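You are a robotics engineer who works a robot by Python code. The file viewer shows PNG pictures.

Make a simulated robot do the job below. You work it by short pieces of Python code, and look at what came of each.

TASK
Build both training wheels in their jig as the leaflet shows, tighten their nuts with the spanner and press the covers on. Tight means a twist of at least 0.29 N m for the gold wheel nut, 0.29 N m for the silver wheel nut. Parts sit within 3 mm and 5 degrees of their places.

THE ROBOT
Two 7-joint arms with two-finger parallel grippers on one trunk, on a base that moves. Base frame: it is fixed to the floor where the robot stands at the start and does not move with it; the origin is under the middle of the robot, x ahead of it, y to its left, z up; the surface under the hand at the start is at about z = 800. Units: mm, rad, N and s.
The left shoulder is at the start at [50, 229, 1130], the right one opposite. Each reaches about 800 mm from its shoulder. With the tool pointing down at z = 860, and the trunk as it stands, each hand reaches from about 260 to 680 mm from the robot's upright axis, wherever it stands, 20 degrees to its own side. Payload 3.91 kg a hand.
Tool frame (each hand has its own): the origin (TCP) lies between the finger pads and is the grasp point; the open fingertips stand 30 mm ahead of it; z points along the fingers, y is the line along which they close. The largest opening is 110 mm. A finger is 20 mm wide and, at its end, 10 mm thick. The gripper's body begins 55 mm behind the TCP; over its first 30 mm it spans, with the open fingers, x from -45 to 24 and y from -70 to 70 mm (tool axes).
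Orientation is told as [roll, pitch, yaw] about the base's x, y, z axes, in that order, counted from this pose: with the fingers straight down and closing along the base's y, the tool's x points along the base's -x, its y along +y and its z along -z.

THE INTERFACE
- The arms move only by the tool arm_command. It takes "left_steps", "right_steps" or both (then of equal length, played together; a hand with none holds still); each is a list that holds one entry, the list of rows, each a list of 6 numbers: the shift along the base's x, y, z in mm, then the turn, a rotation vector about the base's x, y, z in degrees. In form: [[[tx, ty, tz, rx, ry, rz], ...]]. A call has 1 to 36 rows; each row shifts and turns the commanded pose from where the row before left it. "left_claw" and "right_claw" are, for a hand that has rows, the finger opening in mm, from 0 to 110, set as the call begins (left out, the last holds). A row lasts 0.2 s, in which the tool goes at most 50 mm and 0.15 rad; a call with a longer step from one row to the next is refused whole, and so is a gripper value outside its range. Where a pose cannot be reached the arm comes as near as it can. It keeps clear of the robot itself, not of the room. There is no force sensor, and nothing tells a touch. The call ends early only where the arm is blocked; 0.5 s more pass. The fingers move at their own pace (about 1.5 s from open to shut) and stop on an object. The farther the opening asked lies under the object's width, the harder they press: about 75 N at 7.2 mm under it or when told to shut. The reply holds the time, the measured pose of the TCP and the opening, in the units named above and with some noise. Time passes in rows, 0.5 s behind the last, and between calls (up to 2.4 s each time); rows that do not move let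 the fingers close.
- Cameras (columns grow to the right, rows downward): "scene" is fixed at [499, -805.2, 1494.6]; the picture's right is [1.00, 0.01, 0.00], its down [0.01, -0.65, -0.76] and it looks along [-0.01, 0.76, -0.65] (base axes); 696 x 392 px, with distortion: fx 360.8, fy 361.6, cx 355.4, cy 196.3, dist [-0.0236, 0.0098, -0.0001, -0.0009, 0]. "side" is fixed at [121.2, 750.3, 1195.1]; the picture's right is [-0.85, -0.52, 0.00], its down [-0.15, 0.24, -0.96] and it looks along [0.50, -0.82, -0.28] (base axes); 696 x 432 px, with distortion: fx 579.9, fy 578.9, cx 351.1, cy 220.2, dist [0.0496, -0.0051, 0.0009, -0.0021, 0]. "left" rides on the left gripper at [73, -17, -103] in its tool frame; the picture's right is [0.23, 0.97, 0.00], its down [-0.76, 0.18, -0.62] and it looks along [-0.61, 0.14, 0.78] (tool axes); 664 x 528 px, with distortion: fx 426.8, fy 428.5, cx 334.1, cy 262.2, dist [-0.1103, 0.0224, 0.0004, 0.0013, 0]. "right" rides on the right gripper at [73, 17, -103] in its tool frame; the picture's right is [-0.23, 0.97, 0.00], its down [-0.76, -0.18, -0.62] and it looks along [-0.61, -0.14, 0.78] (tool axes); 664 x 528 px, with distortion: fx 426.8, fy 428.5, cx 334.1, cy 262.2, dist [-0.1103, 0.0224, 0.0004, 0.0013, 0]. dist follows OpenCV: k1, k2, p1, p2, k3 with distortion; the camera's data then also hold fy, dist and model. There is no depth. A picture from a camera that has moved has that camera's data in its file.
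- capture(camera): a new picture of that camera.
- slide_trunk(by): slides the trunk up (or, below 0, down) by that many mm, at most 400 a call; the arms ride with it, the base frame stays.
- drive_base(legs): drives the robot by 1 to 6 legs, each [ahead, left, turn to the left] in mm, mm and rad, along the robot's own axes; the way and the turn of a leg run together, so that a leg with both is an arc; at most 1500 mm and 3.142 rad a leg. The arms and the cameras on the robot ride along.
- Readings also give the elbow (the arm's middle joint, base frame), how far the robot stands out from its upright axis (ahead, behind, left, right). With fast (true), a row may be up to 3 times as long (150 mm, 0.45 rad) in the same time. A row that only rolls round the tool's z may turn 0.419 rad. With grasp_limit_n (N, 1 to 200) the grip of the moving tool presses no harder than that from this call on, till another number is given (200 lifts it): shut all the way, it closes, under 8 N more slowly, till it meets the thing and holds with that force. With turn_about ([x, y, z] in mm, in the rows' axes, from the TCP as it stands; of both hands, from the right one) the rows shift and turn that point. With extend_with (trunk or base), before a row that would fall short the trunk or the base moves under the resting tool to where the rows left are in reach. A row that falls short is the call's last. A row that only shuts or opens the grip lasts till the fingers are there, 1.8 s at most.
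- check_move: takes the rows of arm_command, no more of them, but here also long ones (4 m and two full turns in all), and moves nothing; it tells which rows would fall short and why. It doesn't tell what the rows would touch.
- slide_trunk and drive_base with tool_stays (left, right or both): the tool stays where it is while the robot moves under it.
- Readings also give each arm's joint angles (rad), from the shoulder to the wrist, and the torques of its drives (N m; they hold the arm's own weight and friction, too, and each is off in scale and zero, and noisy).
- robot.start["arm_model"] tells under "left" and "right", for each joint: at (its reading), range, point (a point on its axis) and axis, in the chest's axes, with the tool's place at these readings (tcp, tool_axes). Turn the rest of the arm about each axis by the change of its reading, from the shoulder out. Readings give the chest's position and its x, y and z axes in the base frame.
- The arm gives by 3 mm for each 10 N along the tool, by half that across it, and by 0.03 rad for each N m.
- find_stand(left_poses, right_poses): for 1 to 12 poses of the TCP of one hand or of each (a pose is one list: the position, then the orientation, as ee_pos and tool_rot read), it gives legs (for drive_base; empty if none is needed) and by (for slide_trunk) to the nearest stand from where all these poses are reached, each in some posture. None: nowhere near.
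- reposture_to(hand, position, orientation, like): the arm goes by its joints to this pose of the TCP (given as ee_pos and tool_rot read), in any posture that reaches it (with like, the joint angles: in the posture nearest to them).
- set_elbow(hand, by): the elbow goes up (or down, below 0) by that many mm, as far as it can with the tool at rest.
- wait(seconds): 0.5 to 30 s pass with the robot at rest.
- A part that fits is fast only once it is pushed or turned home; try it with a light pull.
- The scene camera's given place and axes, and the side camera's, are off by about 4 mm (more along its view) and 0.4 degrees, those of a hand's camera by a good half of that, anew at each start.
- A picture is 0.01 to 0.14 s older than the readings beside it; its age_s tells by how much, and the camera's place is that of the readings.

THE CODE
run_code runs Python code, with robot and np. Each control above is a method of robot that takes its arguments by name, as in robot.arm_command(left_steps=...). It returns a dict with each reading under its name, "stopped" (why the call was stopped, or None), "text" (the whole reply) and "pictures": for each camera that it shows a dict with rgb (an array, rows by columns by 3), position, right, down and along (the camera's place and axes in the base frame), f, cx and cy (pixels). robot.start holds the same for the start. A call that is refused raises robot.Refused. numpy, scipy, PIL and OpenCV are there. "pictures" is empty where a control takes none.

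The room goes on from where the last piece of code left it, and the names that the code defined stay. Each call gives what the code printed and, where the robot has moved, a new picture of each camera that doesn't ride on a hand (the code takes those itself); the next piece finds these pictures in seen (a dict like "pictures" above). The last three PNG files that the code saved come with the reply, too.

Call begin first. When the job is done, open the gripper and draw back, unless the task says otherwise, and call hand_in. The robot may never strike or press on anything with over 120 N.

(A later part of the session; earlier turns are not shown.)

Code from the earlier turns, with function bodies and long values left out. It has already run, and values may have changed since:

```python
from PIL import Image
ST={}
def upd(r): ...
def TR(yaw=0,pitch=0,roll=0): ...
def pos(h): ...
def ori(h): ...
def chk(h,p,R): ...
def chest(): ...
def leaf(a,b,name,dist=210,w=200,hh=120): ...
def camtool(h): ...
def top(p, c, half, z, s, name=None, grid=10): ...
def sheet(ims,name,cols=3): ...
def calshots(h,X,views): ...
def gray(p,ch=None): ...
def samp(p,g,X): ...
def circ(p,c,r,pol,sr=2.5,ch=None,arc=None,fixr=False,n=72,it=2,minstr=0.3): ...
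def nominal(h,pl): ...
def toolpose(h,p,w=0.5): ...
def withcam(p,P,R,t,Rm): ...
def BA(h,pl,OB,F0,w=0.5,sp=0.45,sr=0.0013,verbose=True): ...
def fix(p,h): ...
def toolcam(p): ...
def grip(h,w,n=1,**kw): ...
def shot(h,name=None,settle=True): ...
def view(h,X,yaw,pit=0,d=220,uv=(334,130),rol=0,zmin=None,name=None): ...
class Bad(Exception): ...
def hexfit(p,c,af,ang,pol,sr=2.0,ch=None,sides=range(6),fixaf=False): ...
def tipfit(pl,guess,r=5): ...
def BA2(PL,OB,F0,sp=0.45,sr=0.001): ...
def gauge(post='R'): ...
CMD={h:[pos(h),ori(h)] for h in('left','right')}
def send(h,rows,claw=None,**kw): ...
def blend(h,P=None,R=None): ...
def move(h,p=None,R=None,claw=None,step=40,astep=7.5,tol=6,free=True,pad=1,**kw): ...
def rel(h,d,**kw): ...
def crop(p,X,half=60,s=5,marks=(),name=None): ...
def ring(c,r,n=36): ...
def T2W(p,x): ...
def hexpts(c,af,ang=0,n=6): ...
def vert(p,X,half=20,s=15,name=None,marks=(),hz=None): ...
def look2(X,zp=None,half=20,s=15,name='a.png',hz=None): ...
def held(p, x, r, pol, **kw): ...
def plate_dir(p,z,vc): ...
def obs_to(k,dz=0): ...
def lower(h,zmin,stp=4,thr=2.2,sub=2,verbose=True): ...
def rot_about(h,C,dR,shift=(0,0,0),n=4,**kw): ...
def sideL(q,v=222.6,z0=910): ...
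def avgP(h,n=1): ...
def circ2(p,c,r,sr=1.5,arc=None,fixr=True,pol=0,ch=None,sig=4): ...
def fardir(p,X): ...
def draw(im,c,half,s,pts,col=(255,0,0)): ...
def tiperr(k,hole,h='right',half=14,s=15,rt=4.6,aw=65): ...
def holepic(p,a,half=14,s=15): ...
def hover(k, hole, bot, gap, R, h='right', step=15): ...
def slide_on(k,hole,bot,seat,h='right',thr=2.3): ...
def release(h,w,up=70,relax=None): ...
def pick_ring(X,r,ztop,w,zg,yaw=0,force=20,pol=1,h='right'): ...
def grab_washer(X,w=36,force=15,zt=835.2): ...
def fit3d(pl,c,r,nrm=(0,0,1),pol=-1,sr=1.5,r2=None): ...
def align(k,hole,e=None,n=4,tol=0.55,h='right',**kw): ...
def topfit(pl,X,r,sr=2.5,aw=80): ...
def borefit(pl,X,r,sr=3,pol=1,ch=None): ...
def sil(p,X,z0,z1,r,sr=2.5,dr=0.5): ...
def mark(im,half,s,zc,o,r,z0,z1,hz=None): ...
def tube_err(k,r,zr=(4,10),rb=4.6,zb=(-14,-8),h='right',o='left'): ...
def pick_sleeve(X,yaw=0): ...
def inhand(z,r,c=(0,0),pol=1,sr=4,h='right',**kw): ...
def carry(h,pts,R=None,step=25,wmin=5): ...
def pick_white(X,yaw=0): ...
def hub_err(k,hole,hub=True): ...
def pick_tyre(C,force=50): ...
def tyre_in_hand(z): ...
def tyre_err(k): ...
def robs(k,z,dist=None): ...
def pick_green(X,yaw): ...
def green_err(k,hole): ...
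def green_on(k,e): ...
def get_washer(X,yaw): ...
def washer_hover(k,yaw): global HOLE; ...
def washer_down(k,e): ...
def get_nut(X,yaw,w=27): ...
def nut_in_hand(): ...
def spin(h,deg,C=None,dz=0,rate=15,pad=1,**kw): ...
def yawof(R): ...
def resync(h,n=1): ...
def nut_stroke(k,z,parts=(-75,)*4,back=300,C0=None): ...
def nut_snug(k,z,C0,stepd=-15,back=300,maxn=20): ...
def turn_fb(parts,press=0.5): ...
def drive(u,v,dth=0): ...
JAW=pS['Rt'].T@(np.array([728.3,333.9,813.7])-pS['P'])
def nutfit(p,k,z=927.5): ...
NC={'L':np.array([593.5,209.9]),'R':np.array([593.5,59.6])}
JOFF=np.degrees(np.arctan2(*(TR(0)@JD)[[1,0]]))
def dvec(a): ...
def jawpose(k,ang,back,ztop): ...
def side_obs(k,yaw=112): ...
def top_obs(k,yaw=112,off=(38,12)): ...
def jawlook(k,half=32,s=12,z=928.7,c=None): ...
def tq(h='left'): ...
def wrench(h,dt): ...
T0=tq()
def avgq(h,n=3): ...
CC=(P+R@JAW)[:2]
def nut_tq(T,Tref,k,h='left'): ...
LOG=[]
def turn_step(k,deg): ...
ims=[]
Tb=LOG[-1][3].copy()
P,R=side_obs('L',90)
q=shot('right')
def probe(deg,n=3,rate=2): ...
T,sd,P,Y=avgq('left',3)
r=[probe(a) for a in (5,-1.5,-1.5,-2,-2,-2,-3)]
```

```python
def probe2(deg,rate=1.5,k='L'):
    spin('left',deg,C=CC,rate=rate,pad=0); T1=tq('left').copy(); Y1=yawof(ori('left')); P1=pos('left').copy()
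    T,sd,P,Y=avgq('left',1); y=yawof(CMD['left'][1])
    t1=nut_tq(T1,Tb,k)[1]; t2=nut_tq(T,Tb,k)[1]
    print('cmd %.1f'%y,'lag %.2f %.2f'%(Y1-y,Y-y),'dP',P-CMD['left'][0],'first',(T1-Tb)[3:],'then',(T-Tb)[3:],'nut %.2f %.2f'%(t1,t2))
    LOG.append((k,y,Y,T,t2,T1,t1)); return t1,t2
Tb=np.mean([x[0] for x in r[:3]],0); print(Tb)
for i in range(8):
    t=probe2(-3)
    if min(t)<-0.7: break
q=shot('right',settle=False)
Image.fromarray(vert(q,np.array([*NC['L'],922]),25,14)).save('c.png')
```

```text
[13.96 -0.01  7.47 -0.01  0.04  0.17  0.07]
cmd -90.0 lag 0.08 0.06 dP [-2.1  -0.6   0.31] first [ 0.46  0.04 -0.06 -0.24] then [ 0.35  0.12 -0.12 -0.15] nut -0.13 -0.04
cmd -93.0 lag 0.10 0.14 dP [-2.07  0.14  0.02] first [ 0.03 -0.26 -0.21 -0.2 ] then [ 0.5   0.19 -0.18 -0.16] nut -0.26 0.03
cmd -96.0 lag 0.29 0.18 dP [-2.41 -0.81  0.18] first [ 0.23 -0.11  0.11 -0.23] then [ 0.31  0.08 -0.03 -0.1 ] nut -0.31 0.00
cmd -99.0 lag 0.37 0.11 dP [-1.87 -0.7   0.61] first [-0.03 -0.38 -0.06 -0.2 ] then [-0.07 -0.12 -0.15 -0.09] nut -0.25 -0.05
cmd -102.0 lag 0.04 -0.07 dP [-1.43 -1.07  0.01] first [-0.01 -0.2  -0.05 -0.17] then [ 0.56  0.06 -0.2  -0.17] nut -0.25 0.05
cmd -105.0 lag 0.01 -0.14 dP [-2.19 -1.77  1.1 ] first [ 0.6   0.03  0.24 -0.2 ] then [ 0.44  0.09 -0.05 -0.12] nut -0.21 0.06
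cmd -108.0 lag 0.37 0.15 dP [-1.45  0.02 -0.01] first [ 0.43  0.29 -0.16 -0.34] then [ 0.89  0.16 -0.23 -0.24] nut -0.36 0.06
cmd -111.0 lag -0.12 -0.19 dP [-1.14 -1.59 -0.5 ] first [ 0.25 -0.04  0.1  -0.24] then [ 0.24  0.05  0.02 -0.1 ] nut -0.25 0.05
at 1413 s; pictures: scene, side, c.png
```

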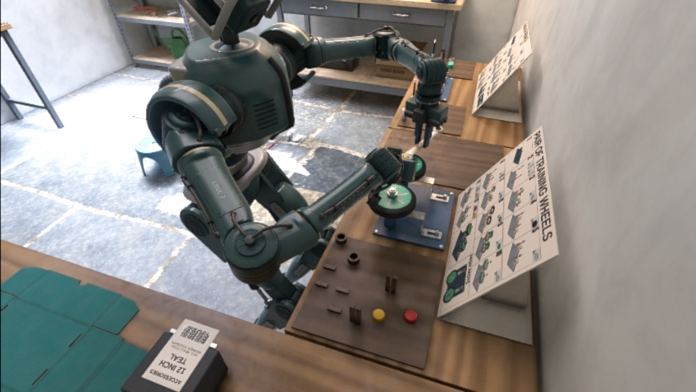

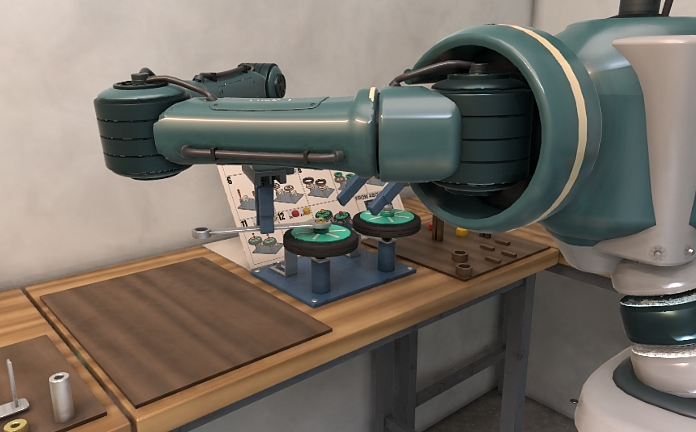

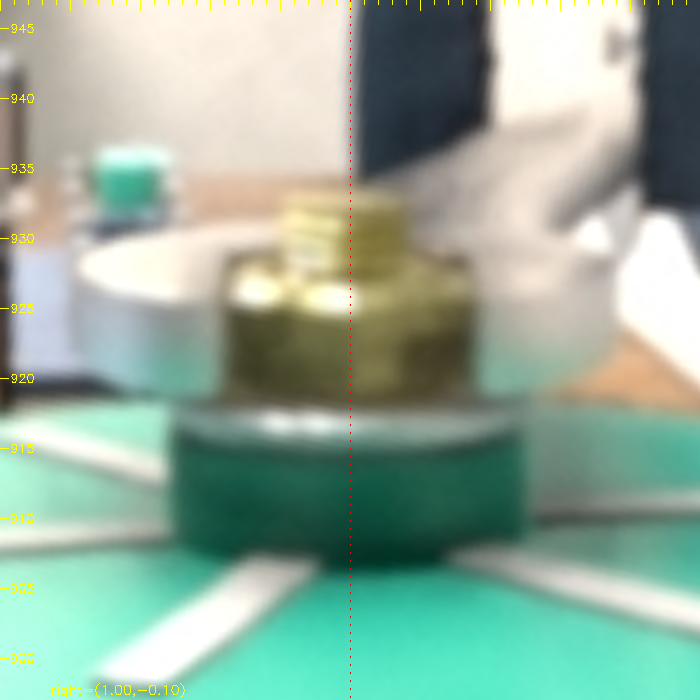

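```python
def jd(): return dvec(yawof(CMD['left'][1])+JOFF)
L1=LOG[-8:]
spin('left',3,C=CC,rate=1.5)
Pon=[CMD['left'][0].copy(),CMD['left'][1].copy()]
rel('left',-jd()*24,step=3,free=False)
q=shot('right'); i1=vert(q,np.array([*NC['L'],922]),25,14)
rel('left',[0,0,17],step=5,free=False); rel('left',jd()*24,step=8,free=False)
spin('left',-84-yawof(CMD['left'][1]),C=CC,rate=6); spin('left',-3,C=CC,rate=1.5)
for i in range(8): t=probe2(-3)
L0=LOG[-8:]
Image.fromarray(i1).save('a.png')
for a,b in zip(L1,L0):
    print(round(a[1]),round(b[1]),(a[5]-b[5]),(a[3]-b[3]),round(a[6]-b[6],2),round(a[4]-b[4],2))
```

```text
cmd -90.0 lag 0.15 0.14 dP [-1.66 -1.66 -0.25] first [-0.23 -0.   -0.22 -0.07] then [ 0.1   0.02 -0.18 -0.03] nut -0.16 0.01
cmd -93.0 lag 0.11 0.08 dP [-1.9  -1.57 -0.02] first [-0.02 -0.06 -0.08 -0.05] then [ 0.39 -0.01 -0.19 -0.05] nut -0.09 0.06
cmd -96.0 lag 0.42 0.39 dP [-2.52 -1.83  0.19] first [-0.18 -0.08 -0.1  -0.09] then [-0.02  0.02 -0.18 -0.03] nut -0.13 0.05
cmd -99.0 lag -0.02 0.06 dP [-2.43 -2.28 -0.49] first [ 0.34 -0.07 -0.1   0.01] then [ 0.07 -0.   -0.19 -0.04] nut 0.07 -0.06
cmd -102.0 lag -0.06 0.09 dP [-1.27 -1.49 -0.65] first [ 0.09  0.04 -0.21 -0.07] then [ 0.1   0.02 -0.15 -0.03] nut -0.07 0.09
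cmd -105.0 lag 0.02 0.14 dP [-2.62 -1.19 -0.2 ] first [-0.25 -0.1  -0.07 -0.06] then [ 0.35  0.03 -0.16 -0.02] nut -0.19 0.06
cmd -108.0 lag 0.16 0.15 dP [-2.28 -0.65  0.27] first [ 0.28 -0.1  -0.06 -0.06] then [ 0.09 -0.   -0.14 -0.06] nut -0.00 0.05
cmd -111.0 lag 0.01 0.00 dP [-2.37 -1.66  0.36] first [ 0.4  -0.09 -0.05 -0.06] then [ 0.09  0.01 -0.18 -0.01] nut 0.01 0.11
-90 -90 [-0.39  0.67  0.2   0.69  0.04  0.16 -0.17] [-0.6   0.34 -0.52  0.25  0.1   0.06 -0.12] 0.03 -0.04
-93 -93 [-0.03  0.05  0.16  0.05 -0.2  -0.13 -0.15] [-0.5   0.52 -0.16  0.11  0.2   0.01 -0.11] -0.16 -0.03
-96 -96 [-0.42 -1.04  0.1   0.41 -0.03  0.21 -0.14] [-0.35 -0.42 -0.17  0.33  0.06  0.15 -0.07] -0.18 -0.04
-99 -99 [-0.93  0.58 -0.32 -0.37 -0.31  0.04 -0.21] [-0.17  1.09 -0.14 -0.14 -0.12  0.04 -0.05] -0.32 0.01
-102 -102 [ 1.16  0.07  0.37 -0.1  -0.24  0.16 -0.1 ] [-0.65 -0.17 -0.05  0.46  0.04 -0.05 -0.14] -0.18 -0.04
-105 -105 [ 0.14 -0.52  0.72  0.85  0.13  0.31 -0.14] [-0.65  0.75 -0.06  0.09  0.06  0.11 -0.1 ] -0.02 0.0
-108 -108 [ 0.94 -0.91 -0.12  0.15  0.39 -0.1  -0.28] [-0.48 -0.21 -0.37  0.8   0.16 -0.09 -0.18] -0.36 0.01
-111 -111 [ 0.22 -0.05  0.69 -0.15  0.05  0.15 -0.18] [ 0.06  0.11  0.69  0.15  0.04  0.2  -0.09] -0.26 -0.06
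at 1431 s; pictures: scene, side, a.png
```

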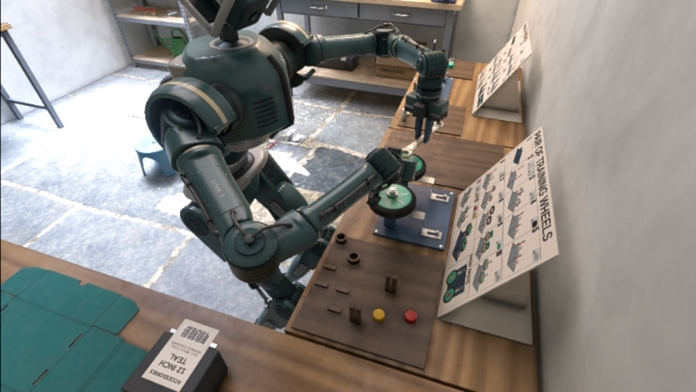

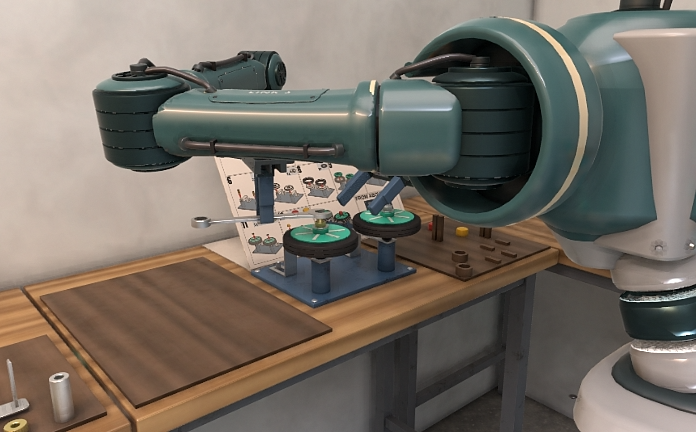

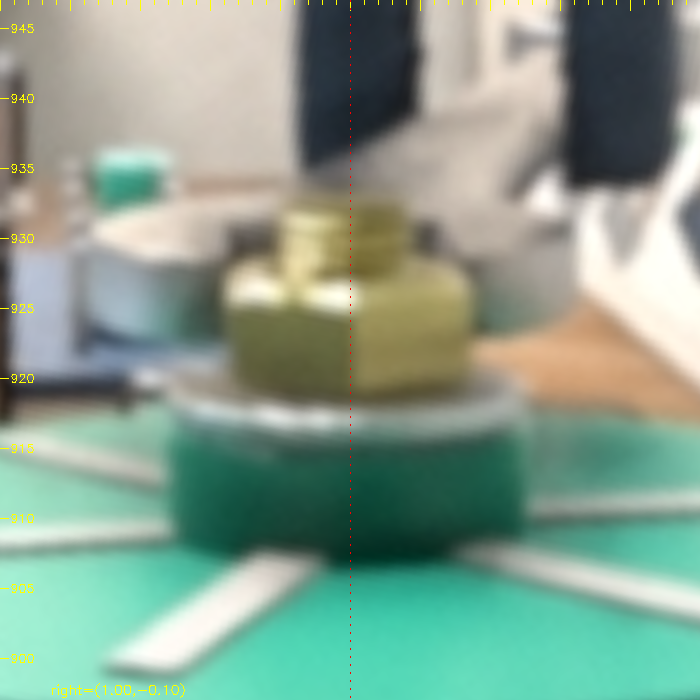

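```python
ZJ=Pon[0][2]; print(ZJ,Pon[0]+Pon[1]@JAW,CC)
move('right',[600,110,1010],TR(90,-25),step=15)
rel('left',-jd()*24,step=8,free=False)
spin('left',26.8-JOFF-yawof(CMD['left'][1]),C=CC,rate=7)
P,R=top_obs('L'); move('right',P+[8,-20,0],R,step=20)
rel('left',[0,0,ZJ-CMD['left'][0][2]],step=4,free=False)
rel('left',jd()*6,step=3,free=False)
upd(robot.wait(seconds=0.5))
im,q,p=jawlook('L'); Image.fromarray(im).save('a.png'); print(T2W(p,JAW),tq('left'))
```

```text
952.0662768826695 [594.92 210.32 929.37] [594.92 210.32]
move err left [-2.75 -2.4  -1.77] [ 0.21 -0.2   0.01]
[576.79 201.61 929.54] [13.72  0.14  6.72  0.33  0.05  0.03  0.06]
at 1442 s; pictures: scene, side, a.png
```

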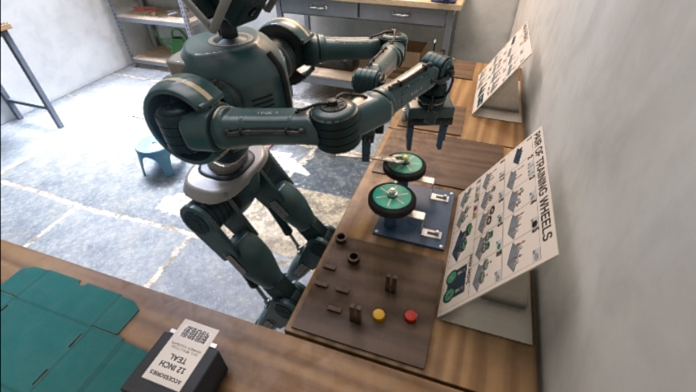

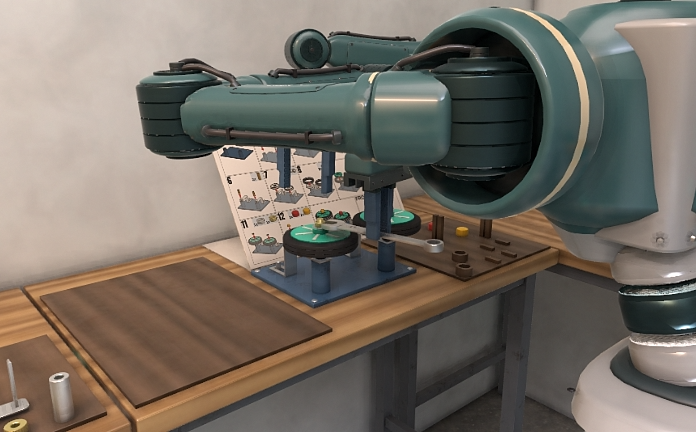

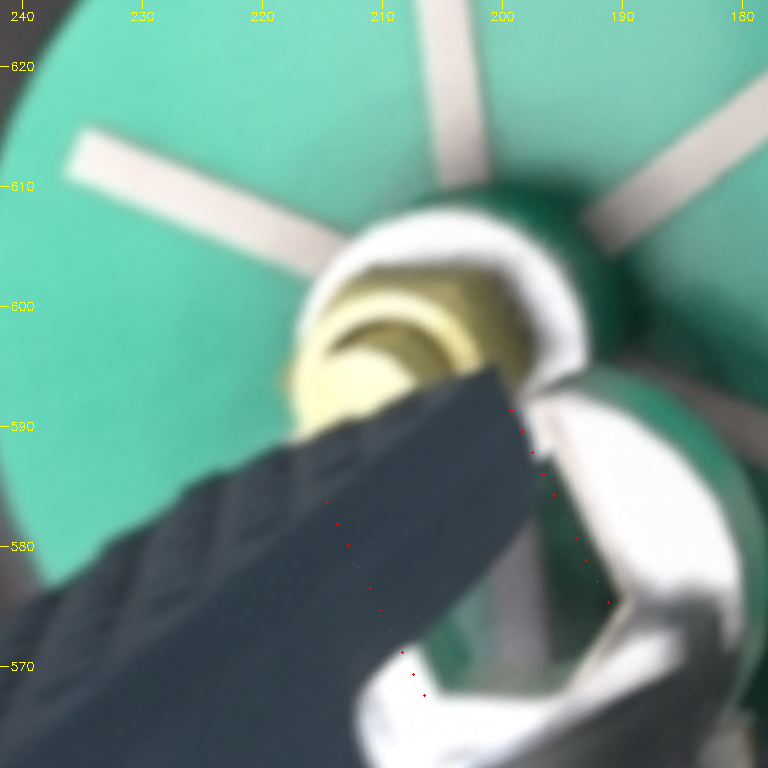

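```python
P,R=top_obs('L'); move('right',P,R,claw=95,step=10,pad=4)
ims=[]
def slide(k,steps,lat=0):
    for s in steps:
        dd=jd(); nn=np.array([-dd[1],dd[0],0])
        rel('left',dd*s+nn*lat,step=1.5,free=False); lat=0
        upd(robot.wait(seconds=0.5))
        im,q,p=jawlook(k,half=24,s=10); ims.append(im)
        e=p['P']-CMD['left'][0]; dT=tq('left')-T0
        print('J',T2W(p,JAW),'e_d %.1f e_n %.1f'%(e@dd,e@nn),'dT',dT)
        if abs(dT[4])>1.0 or abs(dT[5])>1.0: print('CAUGHT'); return False
    return True
slide('L',(3,3,3,3),lat=0.3)
sheet(ims,'a.png',4)
```

```text
J [579.44 202.3  928.76] e_d -2.5 e_n -0.4 dT [-0.44 -0.15 -0.07 -0.36  0.04  0.08 -0.02]
J [583.17 203.59 928.56] e_d -1.5 e_n -1.0 dT [-0.05  0.01  0.15 -0.39 -0.04  0.09 -0.02]
J [585.   204.96 928.24] e_d -2.3 e_n -0.6 dT [-0.4  -0.63  0.27 -0.27 -0.03  0.16 -0.06]
move err left [-4.61 -2.64 -1.57] [0.13 0.24 0.05]
J [586.16 206.27 928.37] e_d -3.6 e_n -0.1 dT [ 0.37  0.23  0.32 -0.55 -0.02  0.05 -0.15]
at 1449 s; pictures: scene, side, a.png
```

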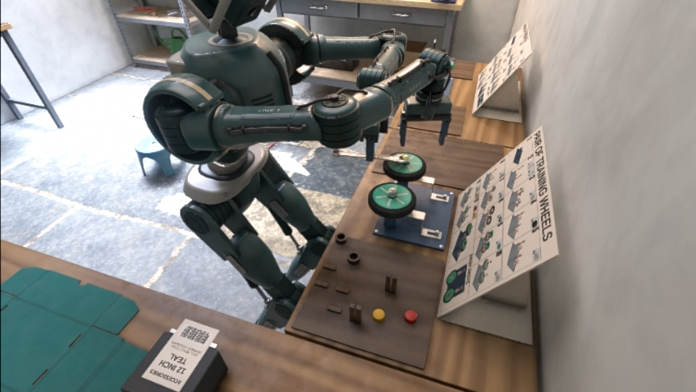

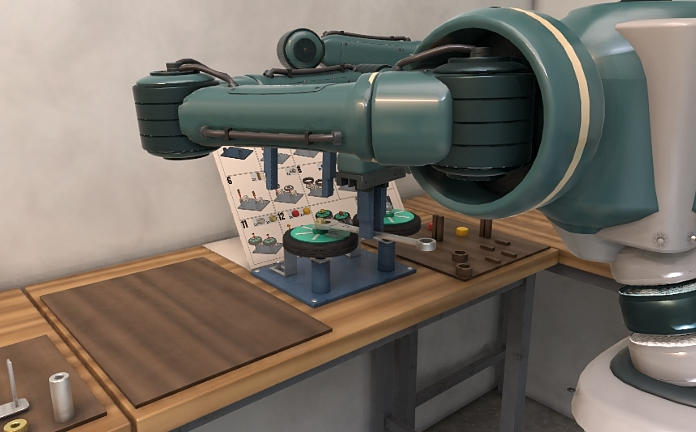

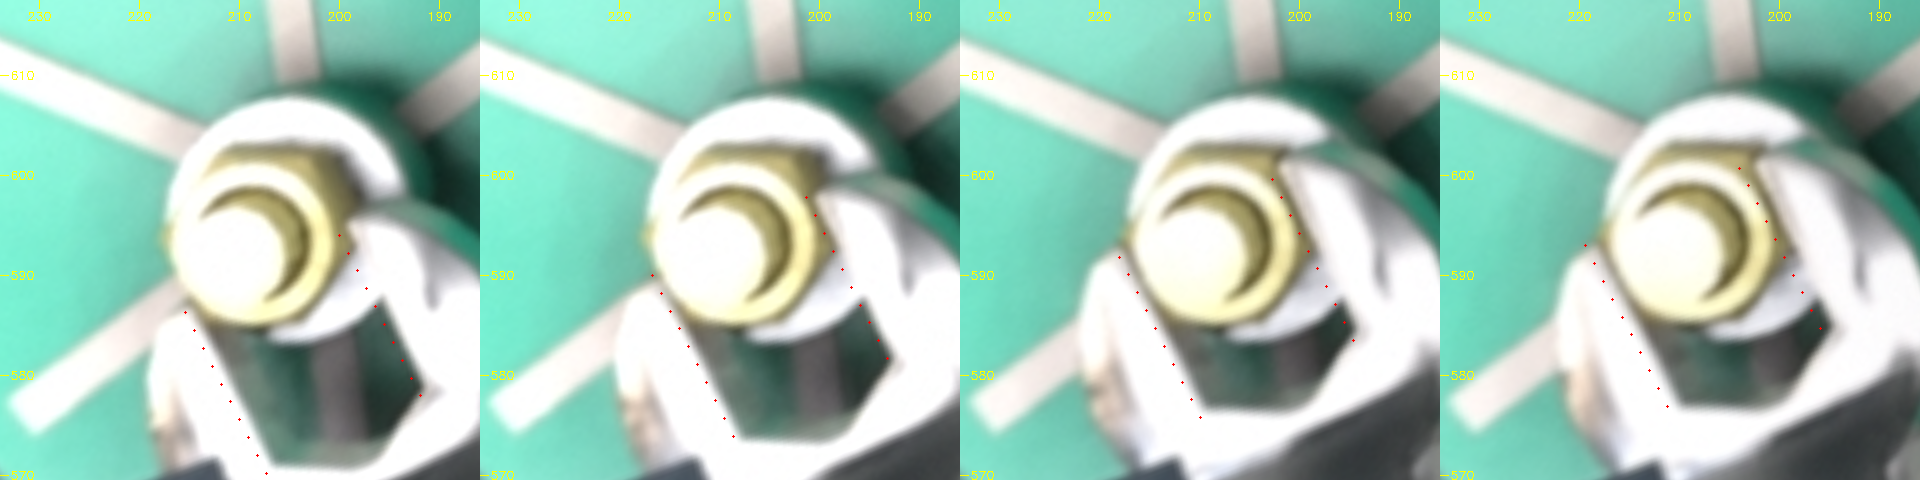

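```python
ims=[]
spin('left',2.5,C=CC,rate=1.5)
slide('L',(0.5,2,2,1.5))
sheet(ims,'a.png',4); print(CMD['left'][0]+CMD['left'][1]@JAW,CC)
```

```text
J [589.12 207.19 928.54] e_d -1.0 e_n 0.0 dT [-0.11  0.32  0.3  -0.29 -0.09  0.12 -0.1 ]
J [590.46 207.65 928.5 ] e_d -1.7 e_n -0.2 dT [-0.36 -0.11  0.12  0.04 -0.03  0.13 -0.03]
move err left [-2.92 -2.43  0.13] [ 0.21  0.09 -0.16]
J [591.25 207.93 929.2 ] e_d -2.8 e_n -0.4 dT [-0.12 -0.27  0.35 -0.39  0.06  0.1  -0.06]
move err left [-3.17 -2.19 -0.17] [ 0.21  0.09 -0.16]
J [592.1  208.65 929.21] e_d -3.2 e_n -0.2 dT [ 0.02 -0.21  0.4  -0.39 -0.08  0.12 -0.09]
[594.77 210.58 929.37] [594.92 210.32]
at 1454 s; pictures: scene, side, a.png
```

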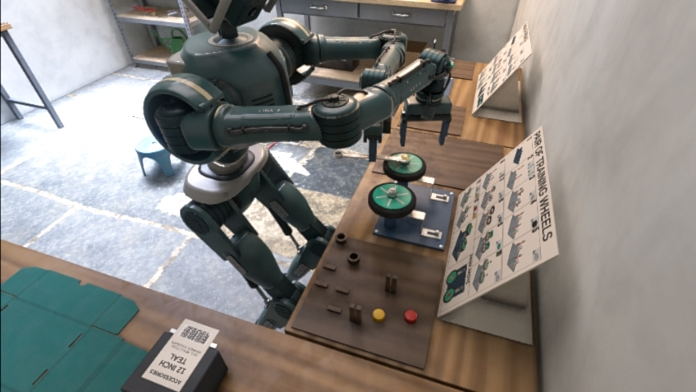

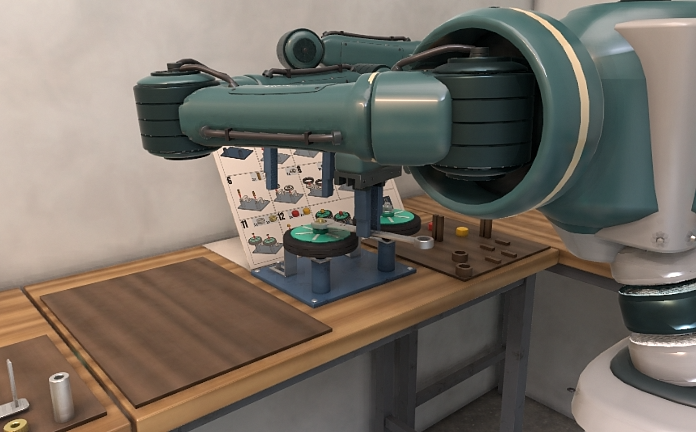

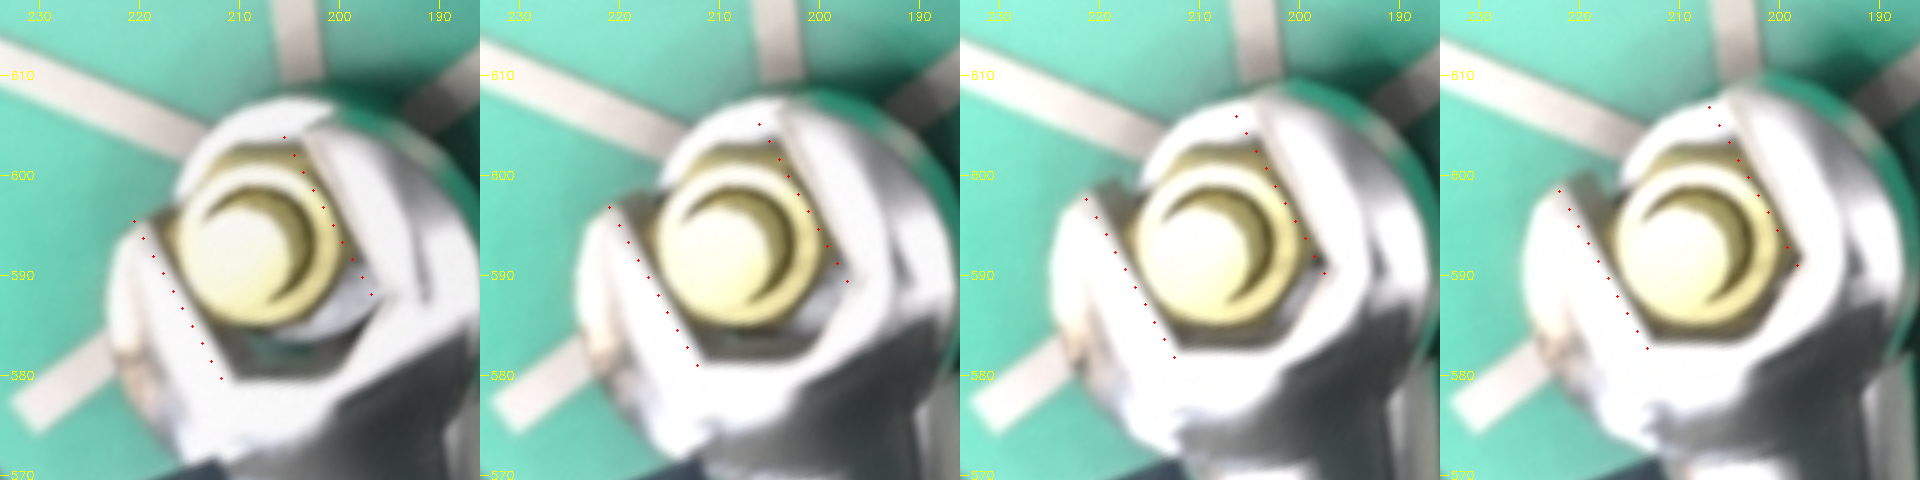

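```python
rel('right',[10,-55,10],step=20,claw=110)
Tb=np.array([13.9,0,7.1,0.25,0.03,0.1,0.02])
ims=[]
for i in range(14):
    t=probe2(-4,rate=2)
    if i%4==1: ims.append(jawlook('L',half=24,s=9)[0])
    if min(t)<-0.7 or LOG[-1][5][6]<-0.45: break
sheet(ims,'a.png',4)
```

```text
cmd 9.6 lag 0.06 -0.10 dP [-2.31 -0.46 -0.62] first [ 0.29  0.09 -0.12 -0.06] then [-0.07  0.17 -0.12  0.04] nut -0.23 0.02
cmd 5.6 lag 0.45 0.21 dP [-2.2  -1.62  0.98] first [-0.73 -0.12 -0.55 -0.15] then [-0.74 -0.26 -0.3  -0.04] nut -0.13 0.02
cmd 1.6 lag 1.41 0.92 dP [-2.07 -2.24  0.56] first [ 0.28 -0.15 -1.17 -0.71] then [ 0.49 -0.16 -0.9  -0.5 ] nut -1.34 -1.07
at 1459 s; pictures: scene, side, a.png
```

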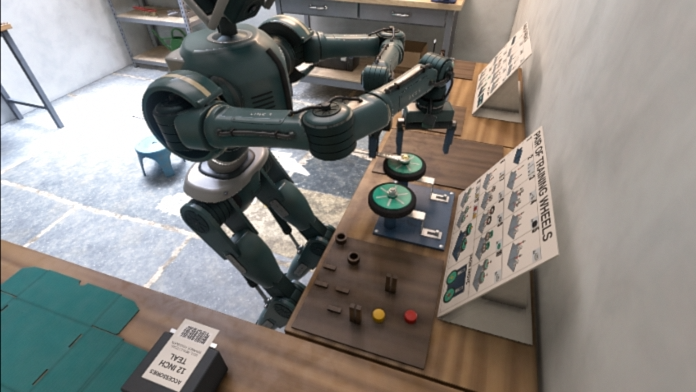

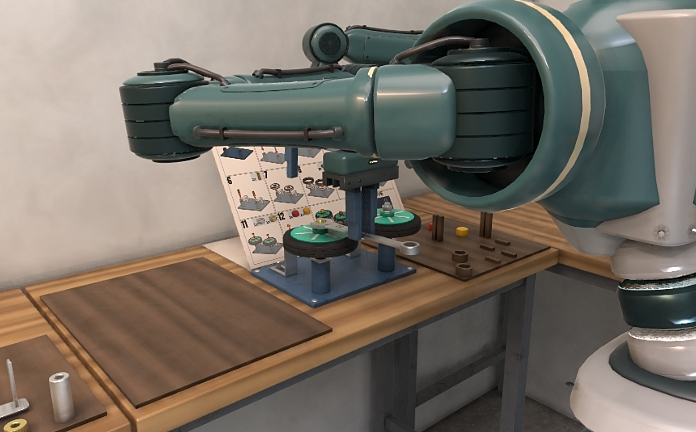

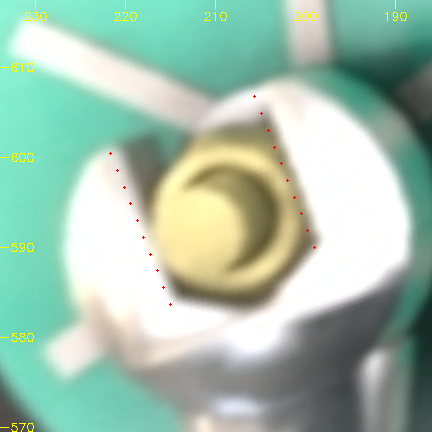

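```python
T,sd,P,Y=avgq('left',2); print(T-Tb,nut_tq(T,Tb,'L'),Y-yawof(CMD['left'][1]))
ims=[jawlook('L',half=30,s=10)[0]]
t=probe2(2,rate=1); t=probe2(2.5,rate=1.25)
ims.append(jawlook('L',half=30,s=10)[0]); sheet(ims,'a.png',2)
```

```text
[-0.19  1.35 -0.55  0.12 -0.14 -0.68 -0.36] (array([ 0.24,  4.79, -0.62, -0.22, -0.06, -0.36]), np.float64(-0.796539529227798)) 0.6106934771391852
cmd 3.6 lag -0.07 0.04 dP [-2.31 -1.07 -0.61] first [-0.37 -0.17 -0.04  0.01] then [ 0.18 -0.19  0.05 -0.03] nut 0.10 -0.12
cmd 6.1 lag -0.05 -0.15 dP [-2.65 -0.67 -0.22] first [-0.18 -0.47 -0.2   0.09] then [-0.46 -0.25 -0.15  0.03] nut 0.02 -0.11
at 1463 s; pictures: scene, side, a.png
```

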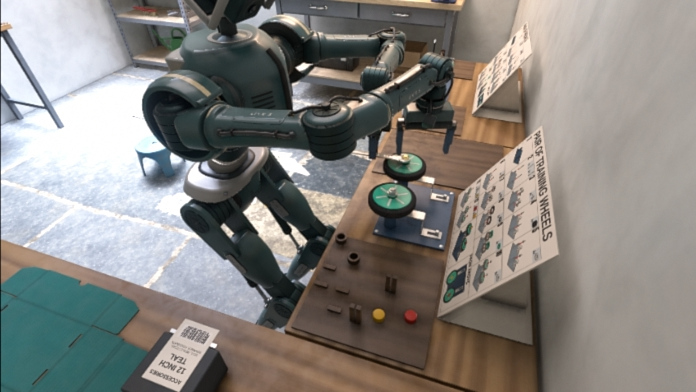

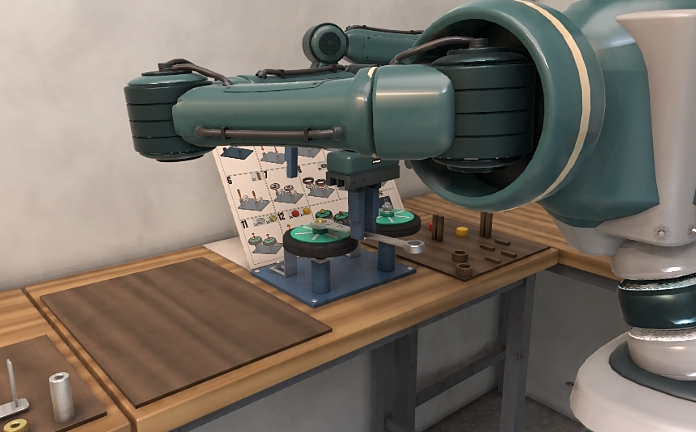

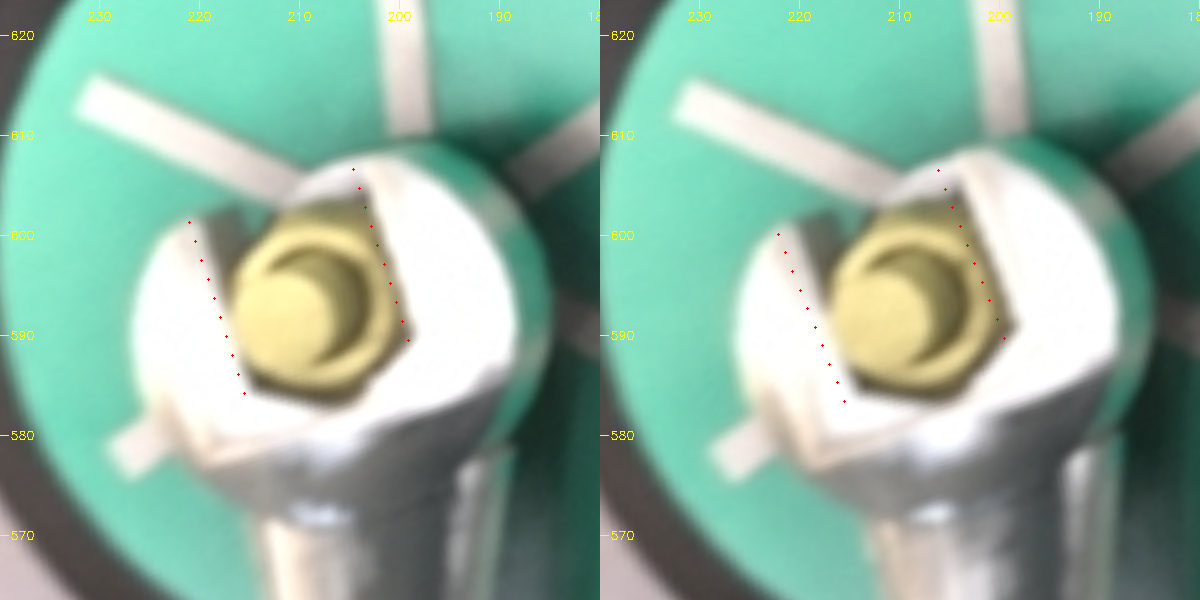

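```python
for a in (-2,-1.5,-0.7,-0.7,-0.7):
    t=probe2(a,rate=1)
    if min(t)<-0.7: break
```

```text
cmd 4.1 lag 0.28 0.25 dP [-1.96 -1.9  -0.66] first [-0.47 -0.71 -0.25 -0.27] then [-0.58 -0.73 -0.24 -0.17] nut -0.25 -0.19
cmd 2.6 lag 0.87 0.68 dP [-2.03 -1.76 -0.27] first [-0.15 -0.4  -0.68 -0.36] then [-0.49 -0.49 -0.77 -0.28] nut -0.77 -0.42
at 1465 s; pictures: scene, side
```

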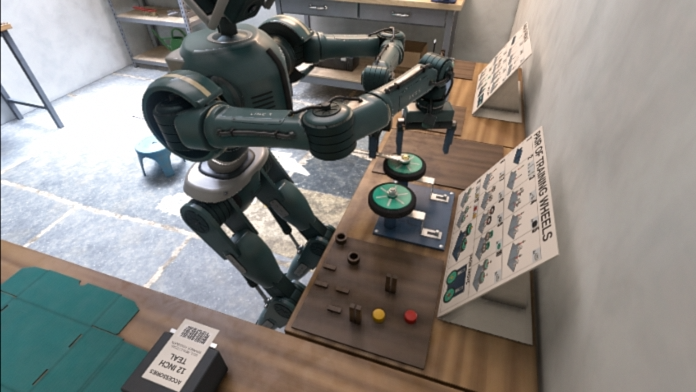

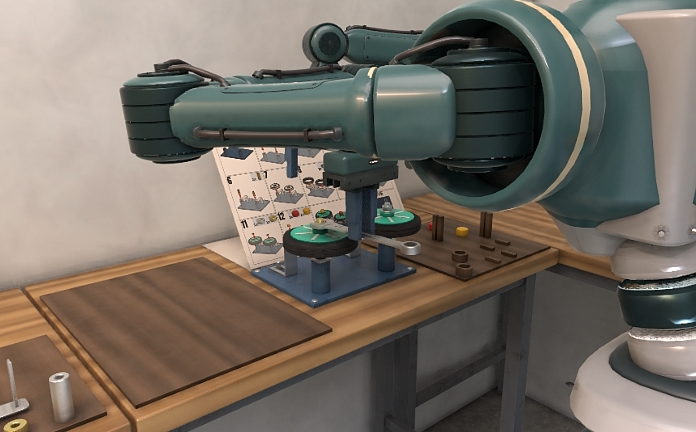

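```python
spin('left',5,C=CC,rate=1.7)
ims=[]
slide('L',(-4,-6,-6,-9))
rel('left',[0,0,25],step=6,free=False)
sheet(ims,'a.png',4)
move('right',[640,130,1020],TR(112,-3),step=20)
P,R=top_obs('R'); move('right',P,R,claw=100,step=20,pad=2)
q=shot('right'); top(q,np.array([*NC['R'],0]),30,928.3,12,'b.png')
```

```text
J [590.06 207.57 928.6 ] e_d -1.6 e_n -1.0 dT [-0.71 -0.25  0.   -0.21  0.04  0.01  0.01]
J [584.02 205.78 928.45] e_d -1.8 e_n -0.2 dT [-0.38 -0.42 -0.16 -0.32  0.04  0.06 -0.06]
J [578.9  202.39 930.16] e_d -1.9 e_n -1.4 dT [-0.14  0.31  0.11 -0.21 -0.08  0.08 -0.05]
J [570.44 200.15 929.9 ] e_d -1.5 e_n 0.0 dT [-0.43 -0.05 -0.23 -0.16  0.04  0.01 -0.02]
at 1478 s; pictures: scene, side, a.png, b.png
```

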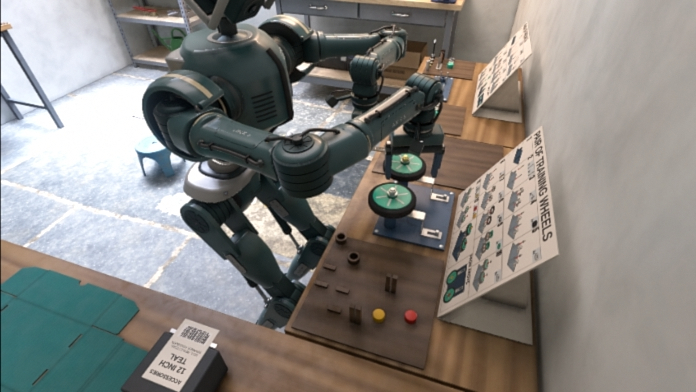

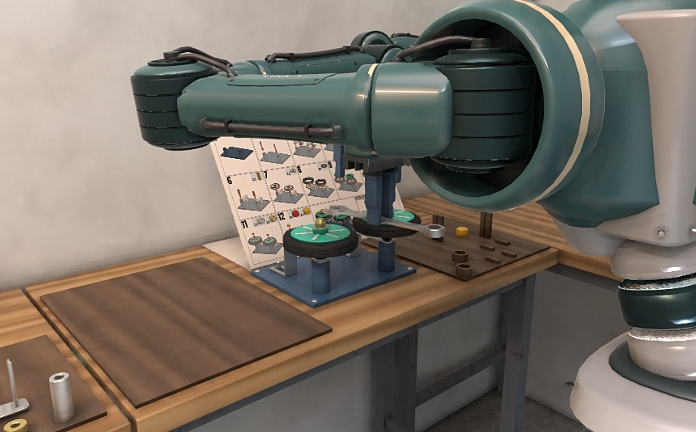

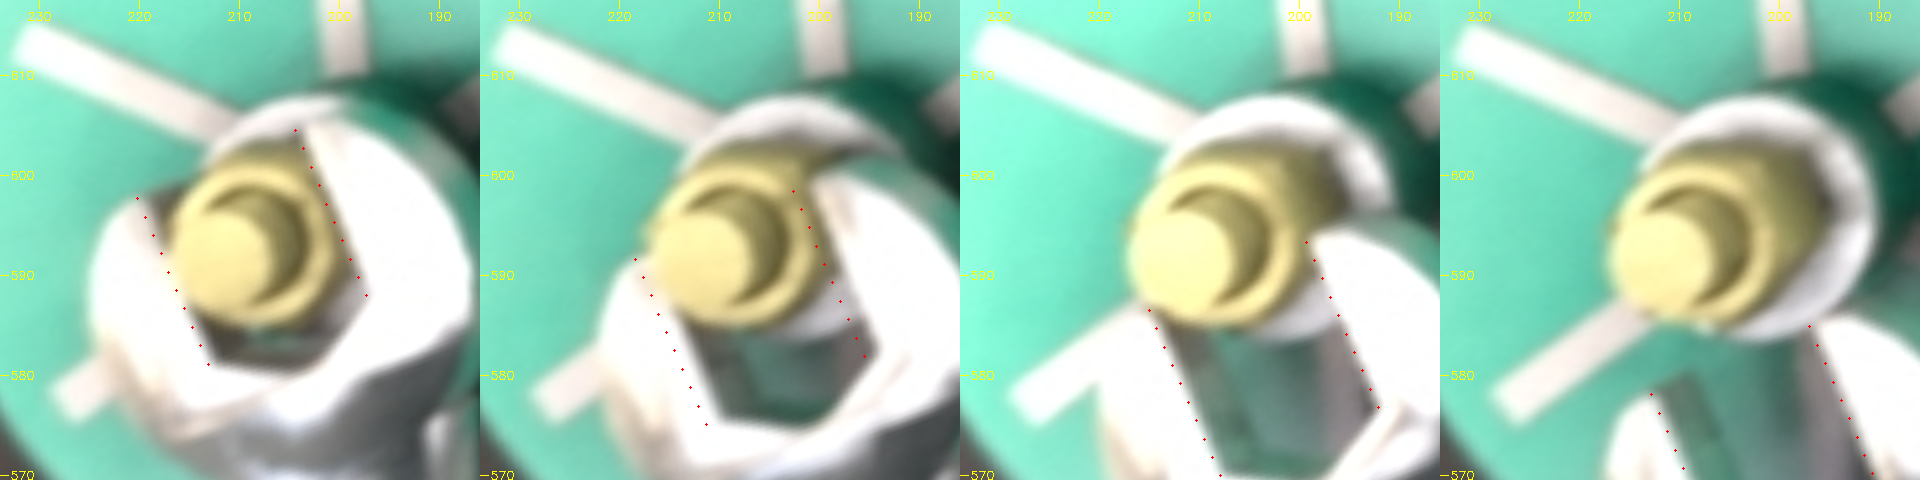

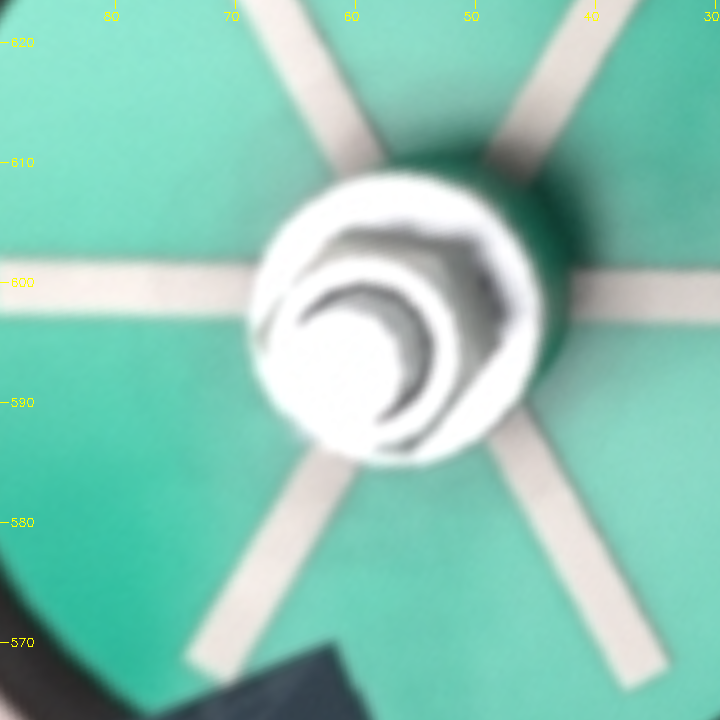

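```python
CCL=CC.copy(); CC=NC['R']+np.array([1.3,0.6])
R=TR(23-JOFF); P=np.r_[CC,929.37]-R@JAW-dvec(23)*25
print(P,CMD['left'][0],ST['right_elbow'],ST['left_elbow'])
print(chk('left',P+[0,0,25],R))
move('left',P+[0,0,25],R,step=15)
rel('left',[0,0,-25],step=5,free=False)
rel('left',jd()*6,step=3,free=False)
upd(robot.wait(seconds=0.5))
im,q,p=jawlook('R'); Image.fromarray(im).save('a.png'); print(T2W(p,JAW),tq('left'),p['P']-CMD['left'][0],CMD['left'][0]+CMD['left'][1]@JAW)
```

```text
[482.95  35.49 952.22] [483.05 185.29 977.07] [413.9, -347.2, 1162.0] [599.0, 316.9, 1139.4]
every row is in reach
move err left [-3.39 -1.15 -0.12] [ 0.19 -0.09  0.29]
[574.52  52.17 929.23] [14.66 -0.74  7.71  0.56  0.04  0.03  0.06] [-1.89 -0.91 -0.33] [576.45  52.63 929.39]
at 1483 s; pictures: scene, side, a.png
```

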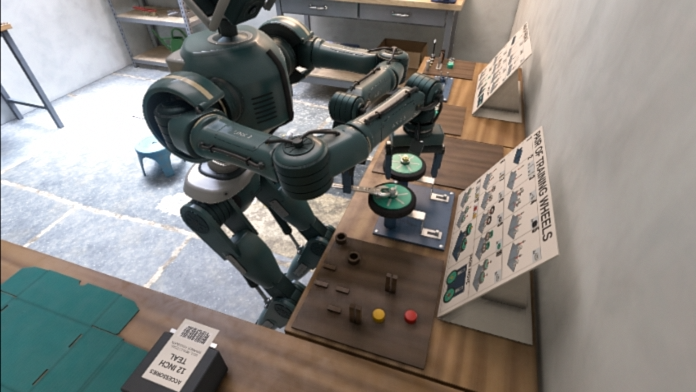

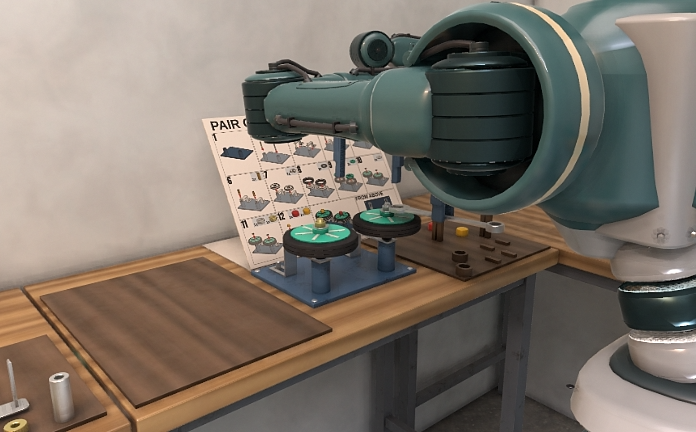

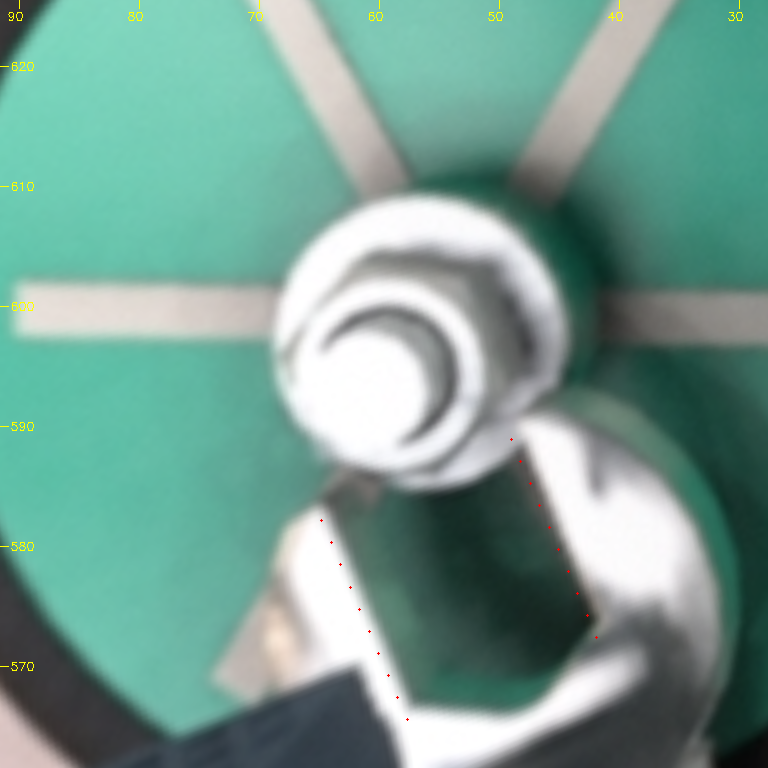

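```python
T0=tq('left').copy(); ims=[]
slide('R',(4,4,3,3))
sheet(ims,'a.png',4)
```

```text
J [579.19  53.53 929.71] e_d -1.3 e_n -0.7 dT [ 0.02  0.28  0.14 -0.05 -0.01  0.01  0.01]
J [582.49  54.3  929.26] e_d -1.8 e_n -0.9 dT [-0.52  0.35 -0.12 -0.09 -0.18  0.22 -0.15]
J [585.27  55.38 928.91] e_d -1.8 e_n -0.9 dT [ 0.17  0.26  0.14  0.01 -0.12  0.1  -0.13]
J [588.34  57.55 929.91] e_d -1.2 e_n -0.1 dT [ 0.47  0.35  0.06 -0.02 -0.07  0.13 -0.08]
at 1488 s; pictures: scene, side, a.png
```

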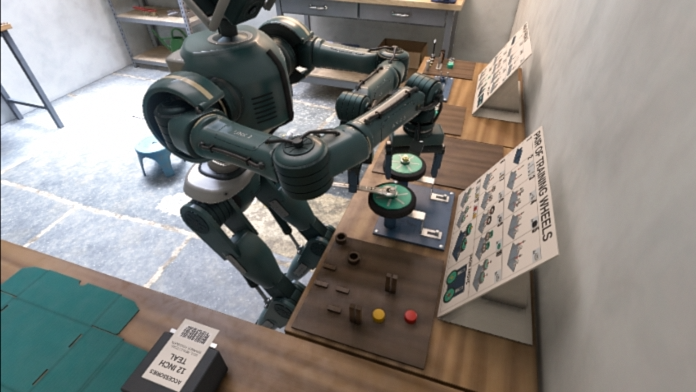

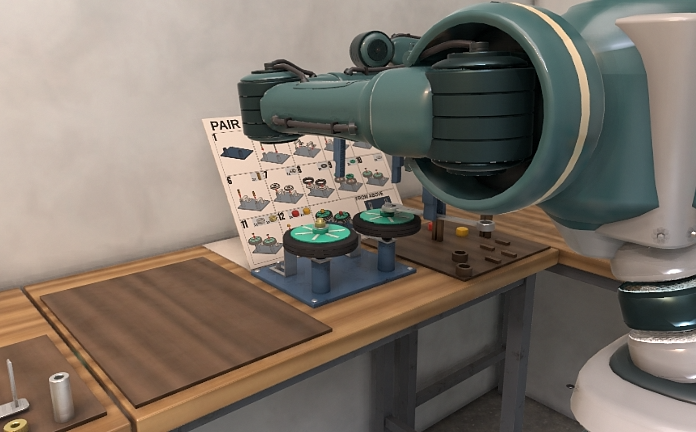

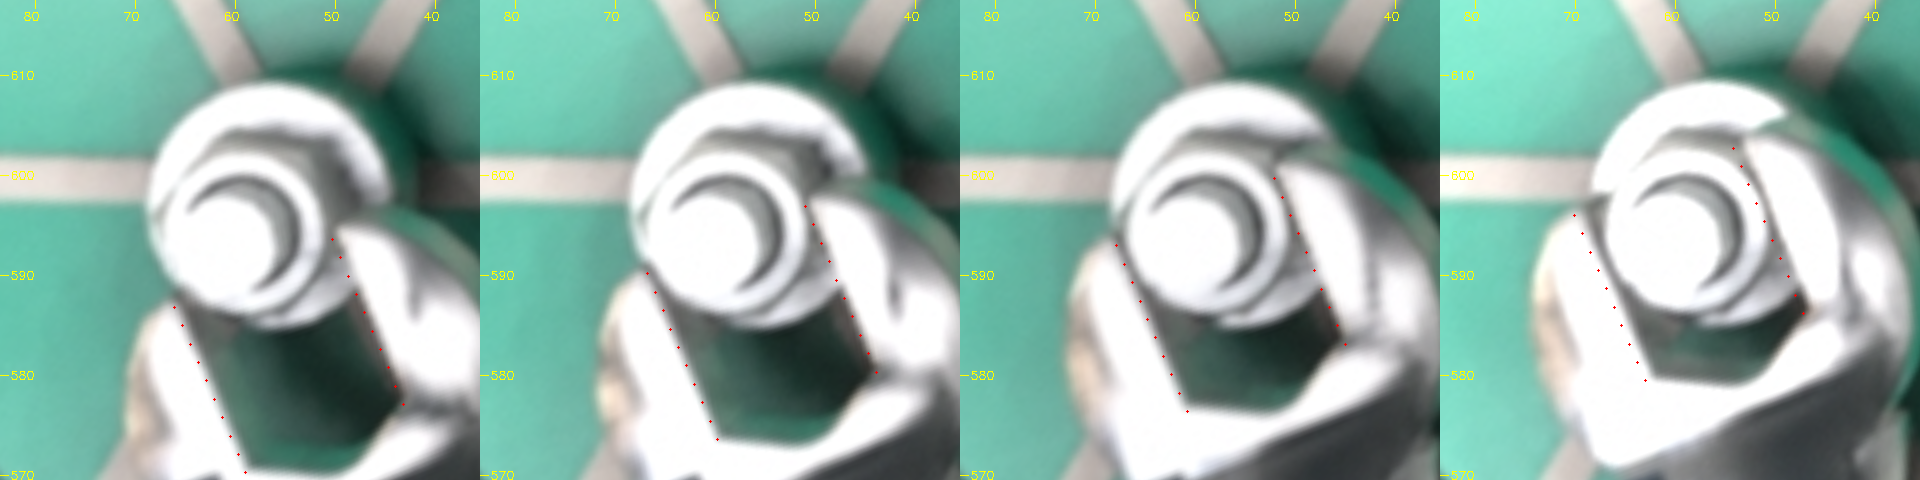

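```python
ims=[]
slide('R',(3,2.5),lat=0.3)
sheet(ims,'a.png',2); print(CMD['left'][0]+CMD['left'][1]@JAW,CC)
```

```text
J [590.34  57.98 929.48] e_d -2.1 e_n -0.4 dT [-0.08  0.11 -0.17 -0.26  0.12 -0.11  0.03]
J [592.85  59.95 929.35] e_d -1.5 e_n 0.3 dT [ 0.35  0.35 -0.27 -0.21  0.   -0.02  0.01]
[594.27  60.55 929.39] [594.8  60.2]
at 1491 s; pictures: scene, side, a.png
```

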